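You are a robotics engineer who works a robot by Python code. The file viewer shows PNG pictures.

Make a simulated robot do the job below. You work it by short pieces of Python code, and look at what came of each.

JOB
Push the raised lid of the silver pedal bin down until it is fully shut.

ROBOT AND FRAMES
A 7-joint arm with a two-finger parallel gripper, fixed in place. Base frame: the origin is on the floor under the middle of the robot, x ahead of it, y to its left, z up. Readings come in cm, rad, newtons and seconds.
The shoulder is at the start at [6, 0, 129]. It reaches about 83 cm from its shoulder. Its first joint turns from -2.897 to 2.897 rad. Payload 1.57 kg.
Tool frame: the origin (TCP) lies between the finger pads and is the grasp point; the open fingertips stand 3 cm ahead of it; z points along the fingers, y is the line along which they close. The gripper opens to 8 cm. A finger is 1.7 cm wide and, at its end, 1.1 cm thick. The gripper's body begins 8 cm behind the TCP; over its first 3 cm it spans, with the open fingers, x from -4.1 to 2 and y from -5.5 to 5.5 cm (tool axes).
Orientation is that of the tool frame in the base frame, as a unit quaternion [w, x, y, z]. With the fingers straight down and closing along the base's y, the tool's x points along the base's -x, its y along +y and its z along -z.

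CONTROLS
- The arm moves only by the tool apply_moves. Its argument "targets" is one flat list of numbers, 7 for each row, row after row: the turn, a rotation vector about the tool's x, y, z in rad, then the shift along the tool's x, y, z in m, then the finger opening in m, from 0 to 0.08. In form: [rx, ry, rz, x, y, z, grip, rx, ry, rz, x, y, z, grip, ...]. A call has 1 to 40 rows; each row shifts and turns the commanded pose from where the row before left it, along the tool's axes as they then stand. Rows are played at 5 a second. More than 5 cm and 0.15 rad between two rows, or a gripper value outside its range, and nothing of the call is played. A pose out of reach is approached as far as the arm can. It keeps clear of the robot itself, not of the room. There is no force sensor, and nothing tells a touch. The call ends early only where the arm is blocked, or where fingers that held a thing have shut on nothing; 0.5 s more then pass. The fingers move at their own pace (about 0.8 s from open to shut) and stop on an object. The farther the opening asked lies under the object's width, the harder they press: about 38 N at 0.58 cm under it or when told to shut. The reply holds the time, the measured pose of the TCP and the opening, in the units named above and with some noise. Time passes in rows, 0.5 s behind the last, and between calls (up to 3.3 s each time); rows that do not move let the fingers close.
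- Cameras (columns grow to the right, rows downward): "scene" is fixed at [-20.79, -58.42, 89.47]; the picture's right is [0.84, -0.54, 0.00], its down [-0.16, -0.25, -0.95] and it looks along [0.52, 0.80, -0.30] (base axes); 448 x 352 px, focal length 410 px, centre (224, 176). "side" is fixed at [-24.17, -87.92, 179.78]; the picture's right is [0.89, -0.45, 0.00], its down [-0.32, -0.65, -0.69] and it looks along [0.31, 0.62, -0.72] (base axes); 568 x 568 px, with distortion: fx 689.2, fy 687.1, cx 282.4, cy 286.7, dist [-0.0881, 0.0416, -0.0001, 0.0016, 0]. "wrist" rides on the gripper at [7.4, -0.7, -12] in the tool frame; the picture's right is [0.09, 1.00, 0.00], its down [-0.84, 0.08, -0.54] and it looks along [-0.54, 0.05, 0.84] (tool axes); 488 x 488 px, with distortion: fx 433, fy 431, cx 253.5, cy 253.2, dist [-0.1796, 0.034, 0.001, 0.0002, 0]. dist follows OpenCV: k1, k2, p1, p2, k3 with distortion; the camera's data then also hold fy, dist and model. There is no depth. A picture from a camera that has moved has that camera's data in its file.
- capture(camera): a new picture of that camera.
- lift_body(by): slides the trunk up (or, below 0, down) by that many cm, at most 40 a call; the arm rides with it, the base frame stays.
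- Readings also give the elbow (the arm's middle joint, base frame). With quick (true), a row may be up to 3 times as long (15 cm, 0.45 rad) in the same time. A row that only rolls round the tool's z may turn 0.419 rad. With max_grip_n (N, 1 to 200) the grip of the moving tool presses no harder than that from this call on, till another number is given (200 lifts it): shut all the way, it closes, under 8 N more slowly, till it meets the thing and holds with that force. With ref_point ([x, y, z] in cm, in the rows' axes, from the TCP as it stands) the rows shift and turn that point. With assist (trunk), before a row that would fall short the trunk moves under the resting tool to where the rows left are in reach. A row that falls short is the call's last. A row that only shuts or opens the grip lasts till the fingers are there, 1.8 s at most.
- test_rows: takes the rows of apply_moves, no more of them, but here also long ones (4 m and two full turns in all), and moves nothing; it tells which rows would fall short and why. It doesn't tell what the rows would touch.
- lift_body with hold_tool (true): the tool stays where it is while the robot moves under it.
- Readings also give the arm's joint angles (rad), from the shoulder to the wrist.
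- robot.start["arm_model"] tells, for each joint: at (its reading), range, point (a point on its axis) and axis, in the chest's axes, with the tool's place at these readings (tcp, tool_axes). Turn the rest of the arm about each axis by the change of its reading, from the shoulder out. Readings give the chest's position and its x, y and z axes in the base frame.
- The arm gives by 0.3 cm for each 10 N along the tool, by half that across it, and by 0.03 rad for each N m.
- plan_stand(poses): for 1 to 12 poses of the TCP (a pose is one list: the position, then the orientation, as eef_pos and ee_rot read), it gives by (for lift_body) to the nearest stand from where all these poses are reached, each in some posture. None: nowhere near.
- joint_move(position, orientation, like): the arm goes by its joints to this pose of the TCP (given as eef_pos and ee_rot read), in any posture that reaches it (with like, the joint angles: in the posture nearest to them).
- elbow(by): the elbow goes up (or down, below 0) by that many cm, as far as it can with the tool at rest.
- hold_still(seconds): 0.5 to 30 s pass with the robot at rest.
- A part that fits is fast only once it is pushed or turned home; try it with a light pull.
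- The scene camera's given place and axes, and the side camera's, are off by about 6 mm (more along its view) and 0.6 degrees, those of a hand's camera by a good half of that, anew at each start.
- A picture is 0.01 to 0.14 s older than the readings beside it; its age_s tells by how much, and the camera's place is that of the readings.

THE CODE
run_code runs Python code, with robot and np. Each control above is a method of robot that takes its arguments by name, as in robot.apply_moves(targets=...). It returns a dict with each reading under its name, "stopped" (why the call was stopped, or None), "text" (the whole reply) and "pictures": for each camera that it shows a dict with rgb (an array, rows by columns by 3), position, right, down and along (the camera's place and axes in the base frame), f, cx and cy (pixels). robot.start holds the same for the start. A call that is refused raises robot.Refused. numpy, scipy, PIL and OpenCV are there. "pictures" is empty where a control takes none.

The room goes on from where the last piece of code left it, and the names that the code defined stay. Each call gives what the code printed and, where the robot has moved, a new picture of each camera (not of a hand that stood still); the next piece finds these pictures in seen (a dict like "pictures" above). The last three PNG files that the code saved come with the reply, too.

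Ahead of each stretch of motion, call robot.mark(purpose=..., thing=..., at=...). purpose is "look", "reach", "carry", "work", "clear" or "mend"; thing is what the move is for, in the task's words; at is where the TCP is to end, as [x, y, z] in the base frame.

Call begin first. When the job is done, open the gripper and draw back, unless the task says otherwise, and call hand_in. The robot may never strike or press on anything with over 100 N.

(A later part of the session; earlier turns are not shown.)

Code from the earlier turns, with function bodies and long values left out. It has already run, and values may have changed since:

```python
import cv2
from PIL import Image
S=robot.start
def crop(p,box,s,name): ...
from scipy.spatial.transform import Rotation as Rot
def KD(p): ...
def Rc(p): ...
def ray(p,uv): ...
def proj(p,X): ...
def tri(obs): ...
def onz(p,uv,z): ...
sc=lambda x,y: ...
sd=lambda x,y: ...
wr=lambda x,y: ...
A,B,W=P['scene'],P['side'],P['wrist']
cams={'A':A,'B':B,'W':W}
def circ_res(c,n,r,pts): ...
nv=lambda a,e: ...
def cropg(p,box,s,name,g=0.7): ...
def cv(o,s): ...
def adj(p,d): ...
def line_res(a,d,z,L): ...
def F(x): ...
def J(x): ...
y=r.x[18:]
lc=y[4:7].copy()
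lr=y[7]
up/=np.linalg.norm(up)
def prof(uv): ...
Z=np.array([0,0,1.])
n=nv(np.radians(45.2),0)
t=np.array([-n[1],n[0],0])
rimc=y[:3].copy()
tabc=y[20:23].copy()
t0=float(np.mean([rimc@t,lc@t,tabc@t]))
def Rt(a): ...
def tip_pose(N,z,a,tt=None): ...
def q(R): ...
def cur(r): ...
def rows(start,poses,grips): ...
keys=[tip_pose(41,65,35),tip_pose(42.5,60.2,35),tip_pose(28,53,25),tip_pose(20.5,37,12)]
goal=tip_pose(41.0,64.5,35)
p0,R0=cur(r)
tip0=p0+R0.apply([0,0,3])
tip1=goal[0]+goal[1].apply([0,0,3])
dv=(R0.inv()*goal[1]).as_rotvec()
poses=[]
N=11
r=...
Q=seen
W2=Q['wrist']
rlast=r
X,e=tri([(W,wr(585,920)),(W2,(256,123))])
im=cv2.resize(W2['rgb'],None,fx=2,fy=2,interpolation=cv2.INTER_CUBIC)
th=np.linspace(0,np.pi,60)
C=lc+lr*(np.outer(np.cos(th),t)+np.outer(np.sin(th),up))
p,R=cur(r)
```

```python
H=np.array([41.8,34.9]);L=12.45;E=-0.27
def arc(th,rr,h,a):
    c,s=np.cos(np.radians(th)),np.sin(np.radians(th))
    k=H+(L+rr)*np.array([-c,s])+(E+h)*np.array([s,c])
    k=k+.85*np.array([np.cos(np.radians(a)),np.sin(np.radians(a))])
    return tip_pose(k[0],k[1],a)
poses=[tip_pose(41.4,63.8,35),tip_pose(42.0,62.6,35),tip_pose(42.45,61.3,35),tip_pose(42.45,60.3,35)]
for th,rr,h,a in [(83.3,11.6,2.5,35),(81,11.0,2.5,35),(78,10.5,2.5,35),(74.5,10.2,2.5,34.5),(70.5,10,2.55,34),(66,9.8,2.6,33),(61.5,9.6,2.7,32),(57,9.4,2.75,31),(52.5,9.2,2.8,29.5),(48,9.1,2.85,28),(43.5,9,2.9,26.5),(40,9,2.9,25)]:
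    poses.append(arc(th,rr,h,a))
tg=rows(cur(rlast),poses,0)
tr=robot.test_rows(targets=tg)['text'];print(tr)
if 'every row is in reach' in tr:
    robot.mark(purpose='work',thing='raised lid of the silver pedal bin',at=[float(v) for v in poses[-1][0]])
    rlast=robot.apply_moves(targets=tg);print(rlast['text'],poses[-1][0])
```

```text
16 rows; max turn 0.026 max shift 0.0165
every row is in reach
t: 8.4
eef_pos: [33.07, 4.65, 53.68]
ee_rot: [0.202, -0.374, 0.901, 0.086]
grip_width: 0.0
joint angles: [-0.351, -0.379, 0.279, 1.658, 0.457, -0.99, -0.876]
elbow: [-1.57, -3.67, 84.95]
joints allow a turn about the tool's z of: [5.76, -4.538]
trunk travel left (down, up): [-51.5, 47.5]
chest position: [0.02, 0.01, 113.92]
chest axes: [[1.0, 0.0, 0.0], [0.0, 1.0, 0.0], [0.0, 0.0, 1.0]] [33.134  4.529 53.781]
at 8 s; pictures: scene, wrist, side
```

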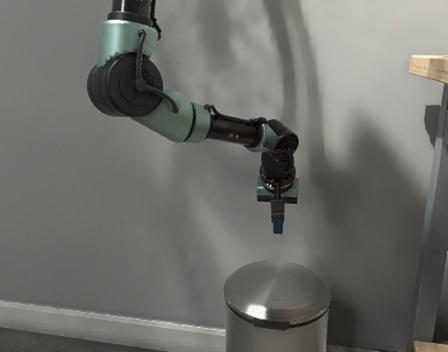

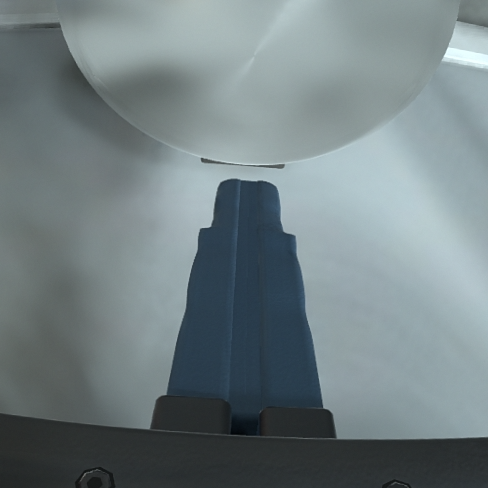

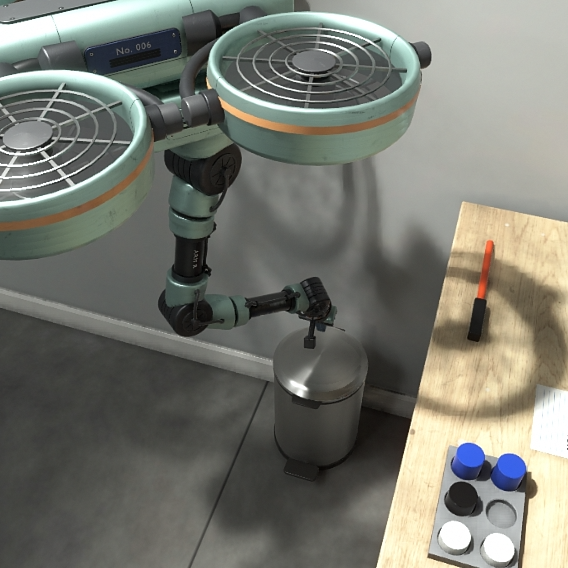

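```python
Q=dict(seen)
def avg(c,k=4):
    ps=[robot.capture(camera=c)['pictures'][c] for _ in range(k)]
    o=dict(ps[-1]);o['rgb']=np.mean([p['rgb'] for p in ps],0).astype(np.uint8);return o
A3,B3=avg('scene'),avg('side')
def big(p,box,s,g=.7):
    a=(255*(p['rgb']/255.)**g).astype(np.uint8);im=Image.fromarray(a).crop(box)
    return np.array(im.resize((im.width*s,im.height*s),Image.BICUBIC))
Image.fromarray(np.vstack([big(A,(215,280,340,345),8),big(A3,(215,280,340,345),8)])).save('a.png')
Image.fromarray(np.hstack([big(B,(268,320,372,490),6),big(B3,(268,320,372,490),6)])).save('b.png')
Image.fromarray(big(A3,(215,250,340,345),8)).save('c.png')
```

```text
at 8 s; pictures: a.png, b.png, c.png
```

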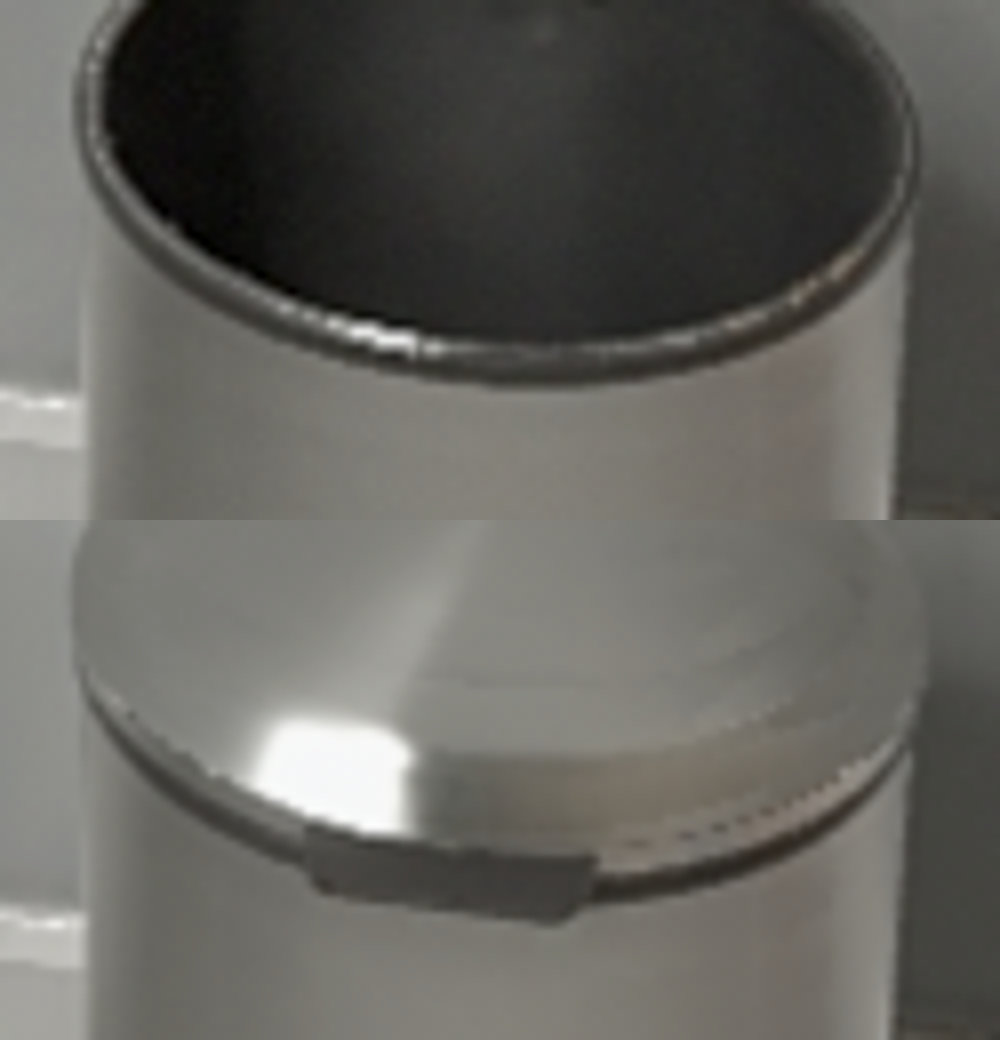

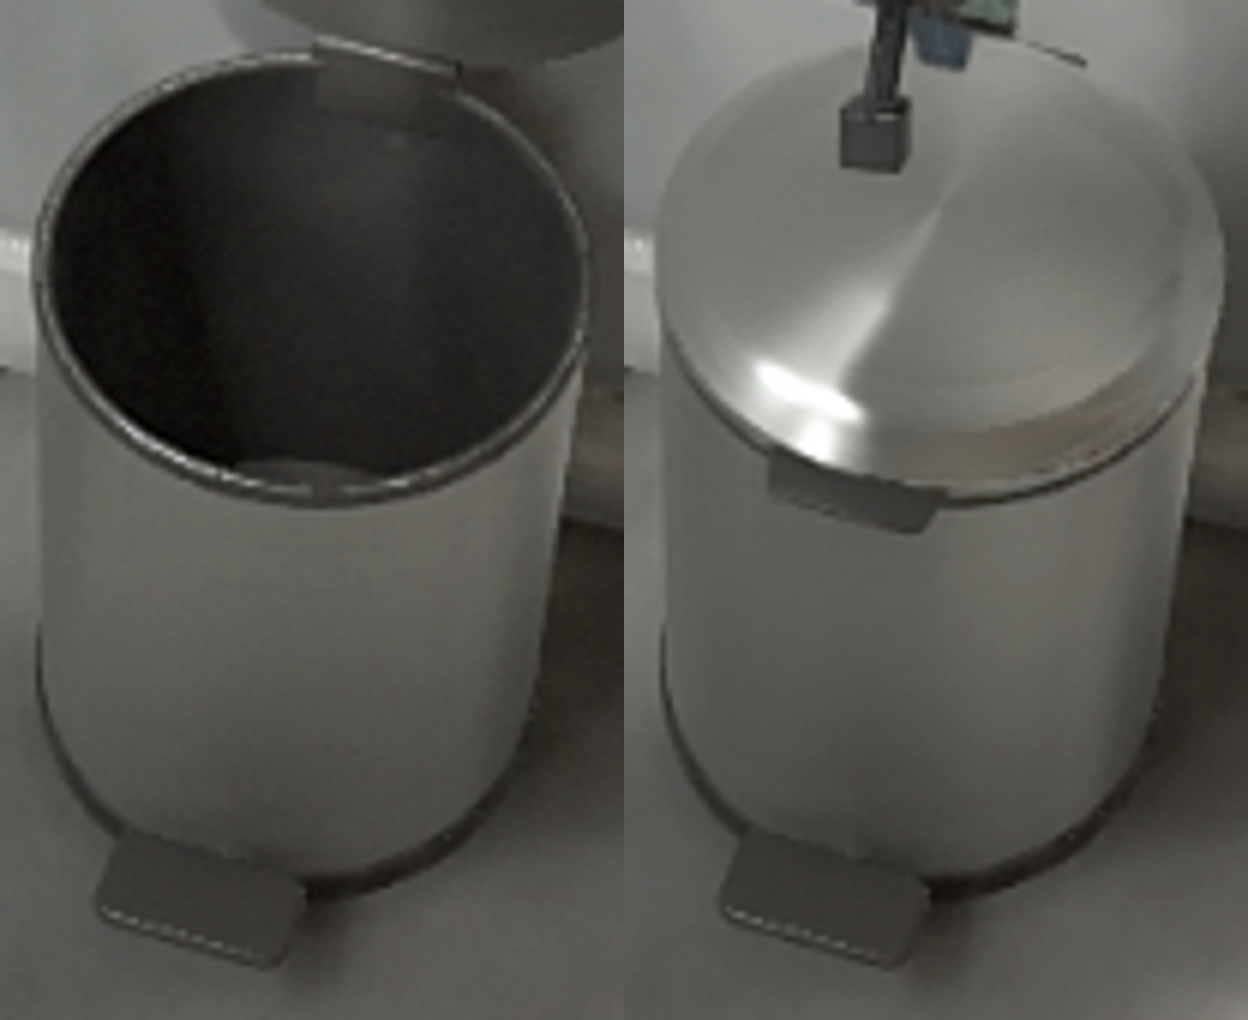

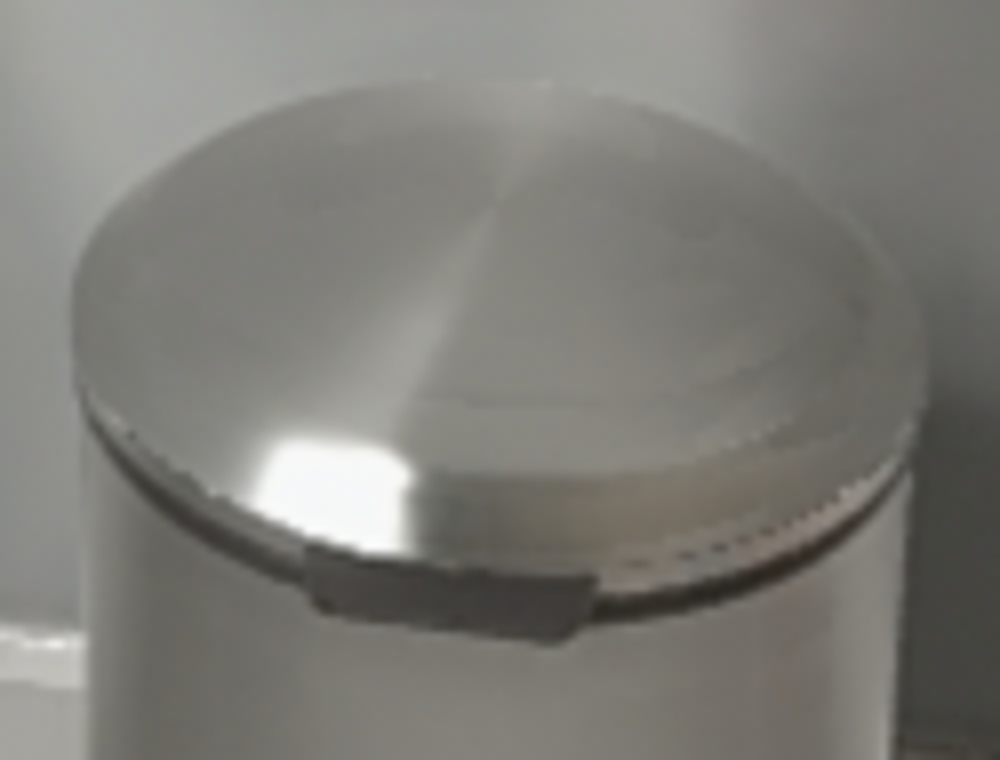

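```python
c8=cv((215,250),8);b6=lambda x,y:cv((268,320),6)(x-624,y)
W3=Q['wrist']
X,e=tri([(cams['A'],c8(497,203)),(cams['B'],b6(945,200)),(W3,(253,58))]);print('apex',X@n,X@t,X[2],e,'rim centre',rimc@n,rimc@t,rimc[2])
X,e=tri([(cams['A'],c8(440,626)),(cams['B'],b6(846,516))]);print('tab',X@n,X@t,X[2],e)
# tab's turn about the hinge, seen in the scene camera
v=np.array([tabc@n,tabc[2]])-H
for th in (-1,0,1,2,4):
    d=np.radians(84.85-th);k=H+np.array([[np.cos(d),-np.sin(d)],[np.sin(d),np.cos(d)]])@v
    Y=k[0]*n+t0*t+k[1]*Z;print(th,k,proj(cams['A'],Y)[0]-c8(440,626),proj(cams['B'],Y)[0]-b6(846,516))
# height of the lid's lower edge and of the rim's lower edge along the front
def cyl(uv,rad):
    o,d=ray(cams['A'],uv);w=(o-rimc)[:2];a=d[:2]@d[:2];b=w@d[:2];s=(-b-np.sqrt(b*b-a*(w@w-rad**2)))/a;X=o+s*d;return round(X@n,1),round(X[2],2)
g=A3['rgb'].mean(2)
for col in (229,233,238,244,250,293,299,306,313,319,324):
    ys=np.arange(295,335);prof_=g[ys,col];i=prof_.argmin();lo=prof_[i]
    def edge(sg):
        hi=prof_[i+sg*4];m=(lo+min(hi,lo+60))/2;j=i
        while prof_[j+sg]<m:j+=sg
        return ys[j]+sg*(m-prof_[j])/(prof_[j+sg]-prof_[j])
    print(col,cyl((col,edge(-1)),12.4),cyl((col,edge(1)),12.4))
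```

```text
apex 29.22756627475811 -20.445939032011033 39.17076581709348 [array([ 0.3, -0.1]), array([-0.3,  0.4]), array([0.4, 1.6])] rim centre 29.407626517553208 -20.465478008783965 34.245881074510685
tab 14.947685045483183 -20.404032637330364 35.33716647396077 [array([0.5, 0.2]), array([-0.4, -0.2])]
-1 [14.995 34.518] [-0.003  3.353] [-0.75   1.426]
0 [14.993 34.986] [0.054 1.43 ] [-0.701  0.386]
1 [14.998 35.454] [ 0.115 -0.526] [-0.642 -0.684]
2 [15.012 35.922] [ 0.18  -2.513] [-0.573 -1.784]
4 [15.064 36.856] [ 0.324 -6.576] [-0.407 -4.072]
229 (np.float64(22.1), np.float64(34.66)) (np.float64(22.1), np.float64(33.79))
233 (np.float64(20.7), np.float64(34.66)) (np.float64(20.7), np.float64(33.8))
238 (np.float64(19.5), np.float64(34.69)) (np.float64(19.5), np.float64(33.8))
244 (np.float64(18.6), np.float64(34.68)) (np.float64(18.6), np.float64(33.85))
250 (np.float64(17.9), np.float64(34.69)) (np.float64(17.9), np.float64(33.84))
293 (np.float64(17.8), np.float64(34.86)) (np.float64(17.8), np.float64(34.0))
299 (np.float64(18.4), np.float64(34.88)) (np.float64(18.4), np.float64(34.02))
306 (np.float64(19.2), np.float64(34.86)) (np.float64(19.2), np.float64(34.07))
313 (np.float64(20.4), np.float64(34.92)) (np.float64(20.4), np.float64(34.12))
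319 (np.float64(21.7), np.float64(34.9)) (np.float64(21.8), np.float64(34.17))
324 (np.float64(23.3), np.float64(34.87)) (np.float64(23.4), np.float64(34.26))
at 8 s; pictures: none, as the robot has not moved
```

```python
p0,R0=cur(rlast);p1=p0+10*Z-3*n
N=6;poses=[(p0+(p1-p0)*(u*u*(3-2*u)),R0) for u in np.arange(1,N+1)/N]
robot.mark(purpose='clear',thing='lid of the silver pedal bin',at=[float(v) for v in p1])
rlast=robot.apply_moves(targets=rows((p0,R0),poses,np.clip(np.linspace(.02,.12,N),0,.08)));print(rlast['text'])
A4=avg('scene',2)
Image.fromarray(np.vstack([big(A3,(215,250,340,345),6),big(A4,(215,250,340,345),6)])).save('a.png')
```

```text
6 rows; max turn 0.0 max shift 0.0251
t: 9.9
eef_pos: [31.06, 2.56, 63.91]
ee_rot: [0.2, -0.375, 0.901, 0.086]
grip_width: 8.0
joint angles: [-0.319, -0.529, 0.328, 2.096, 0.475, -1.276, -0.794]
elbow: [-5.68, -4.81, 86.71]
joints allow a turn about the tool's z of: [5.411, -3.316]
trunk travel left (down, up): [-51.5, 47.5]
chest position: [0.02, 0.01, 113.92]
chest axes: [[1.0, 0.0, 0.0], [0.0, 1.0, 0.0], [0.0, 0.0, 1.0]]
at 10 s; pictures: scene, wrist, side, a.png
```

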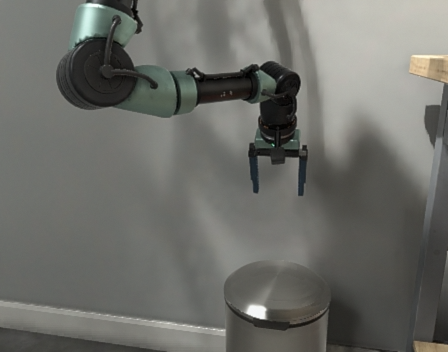

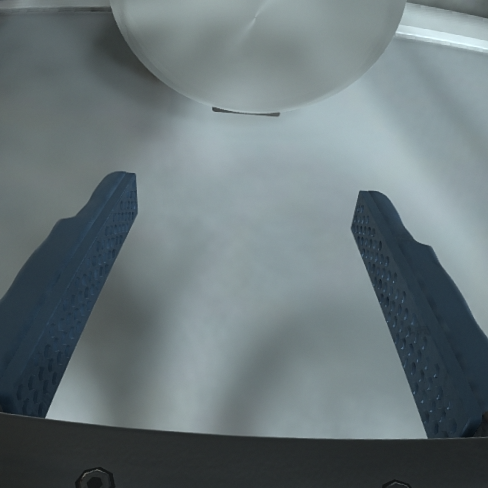

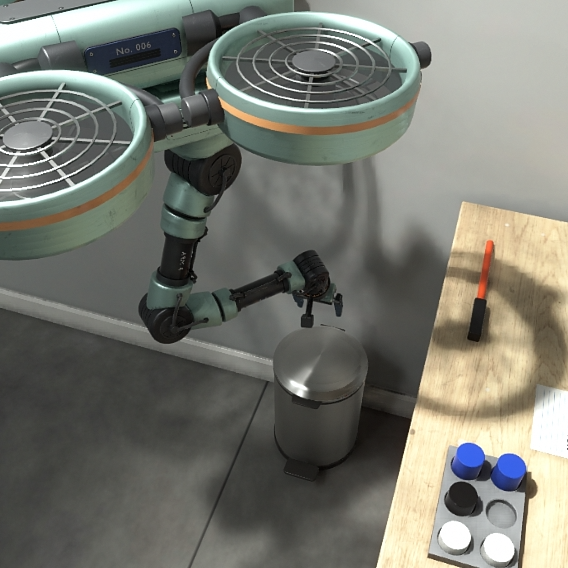

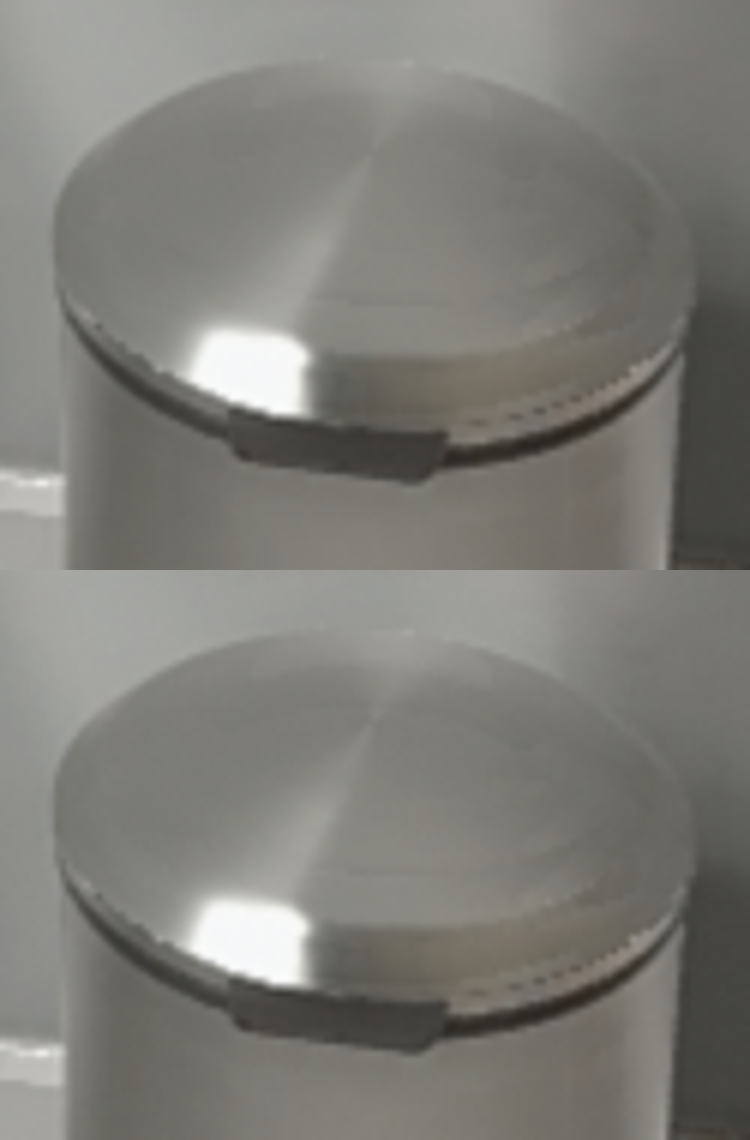

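Request:
hand_in()

```text
Handed in.
```

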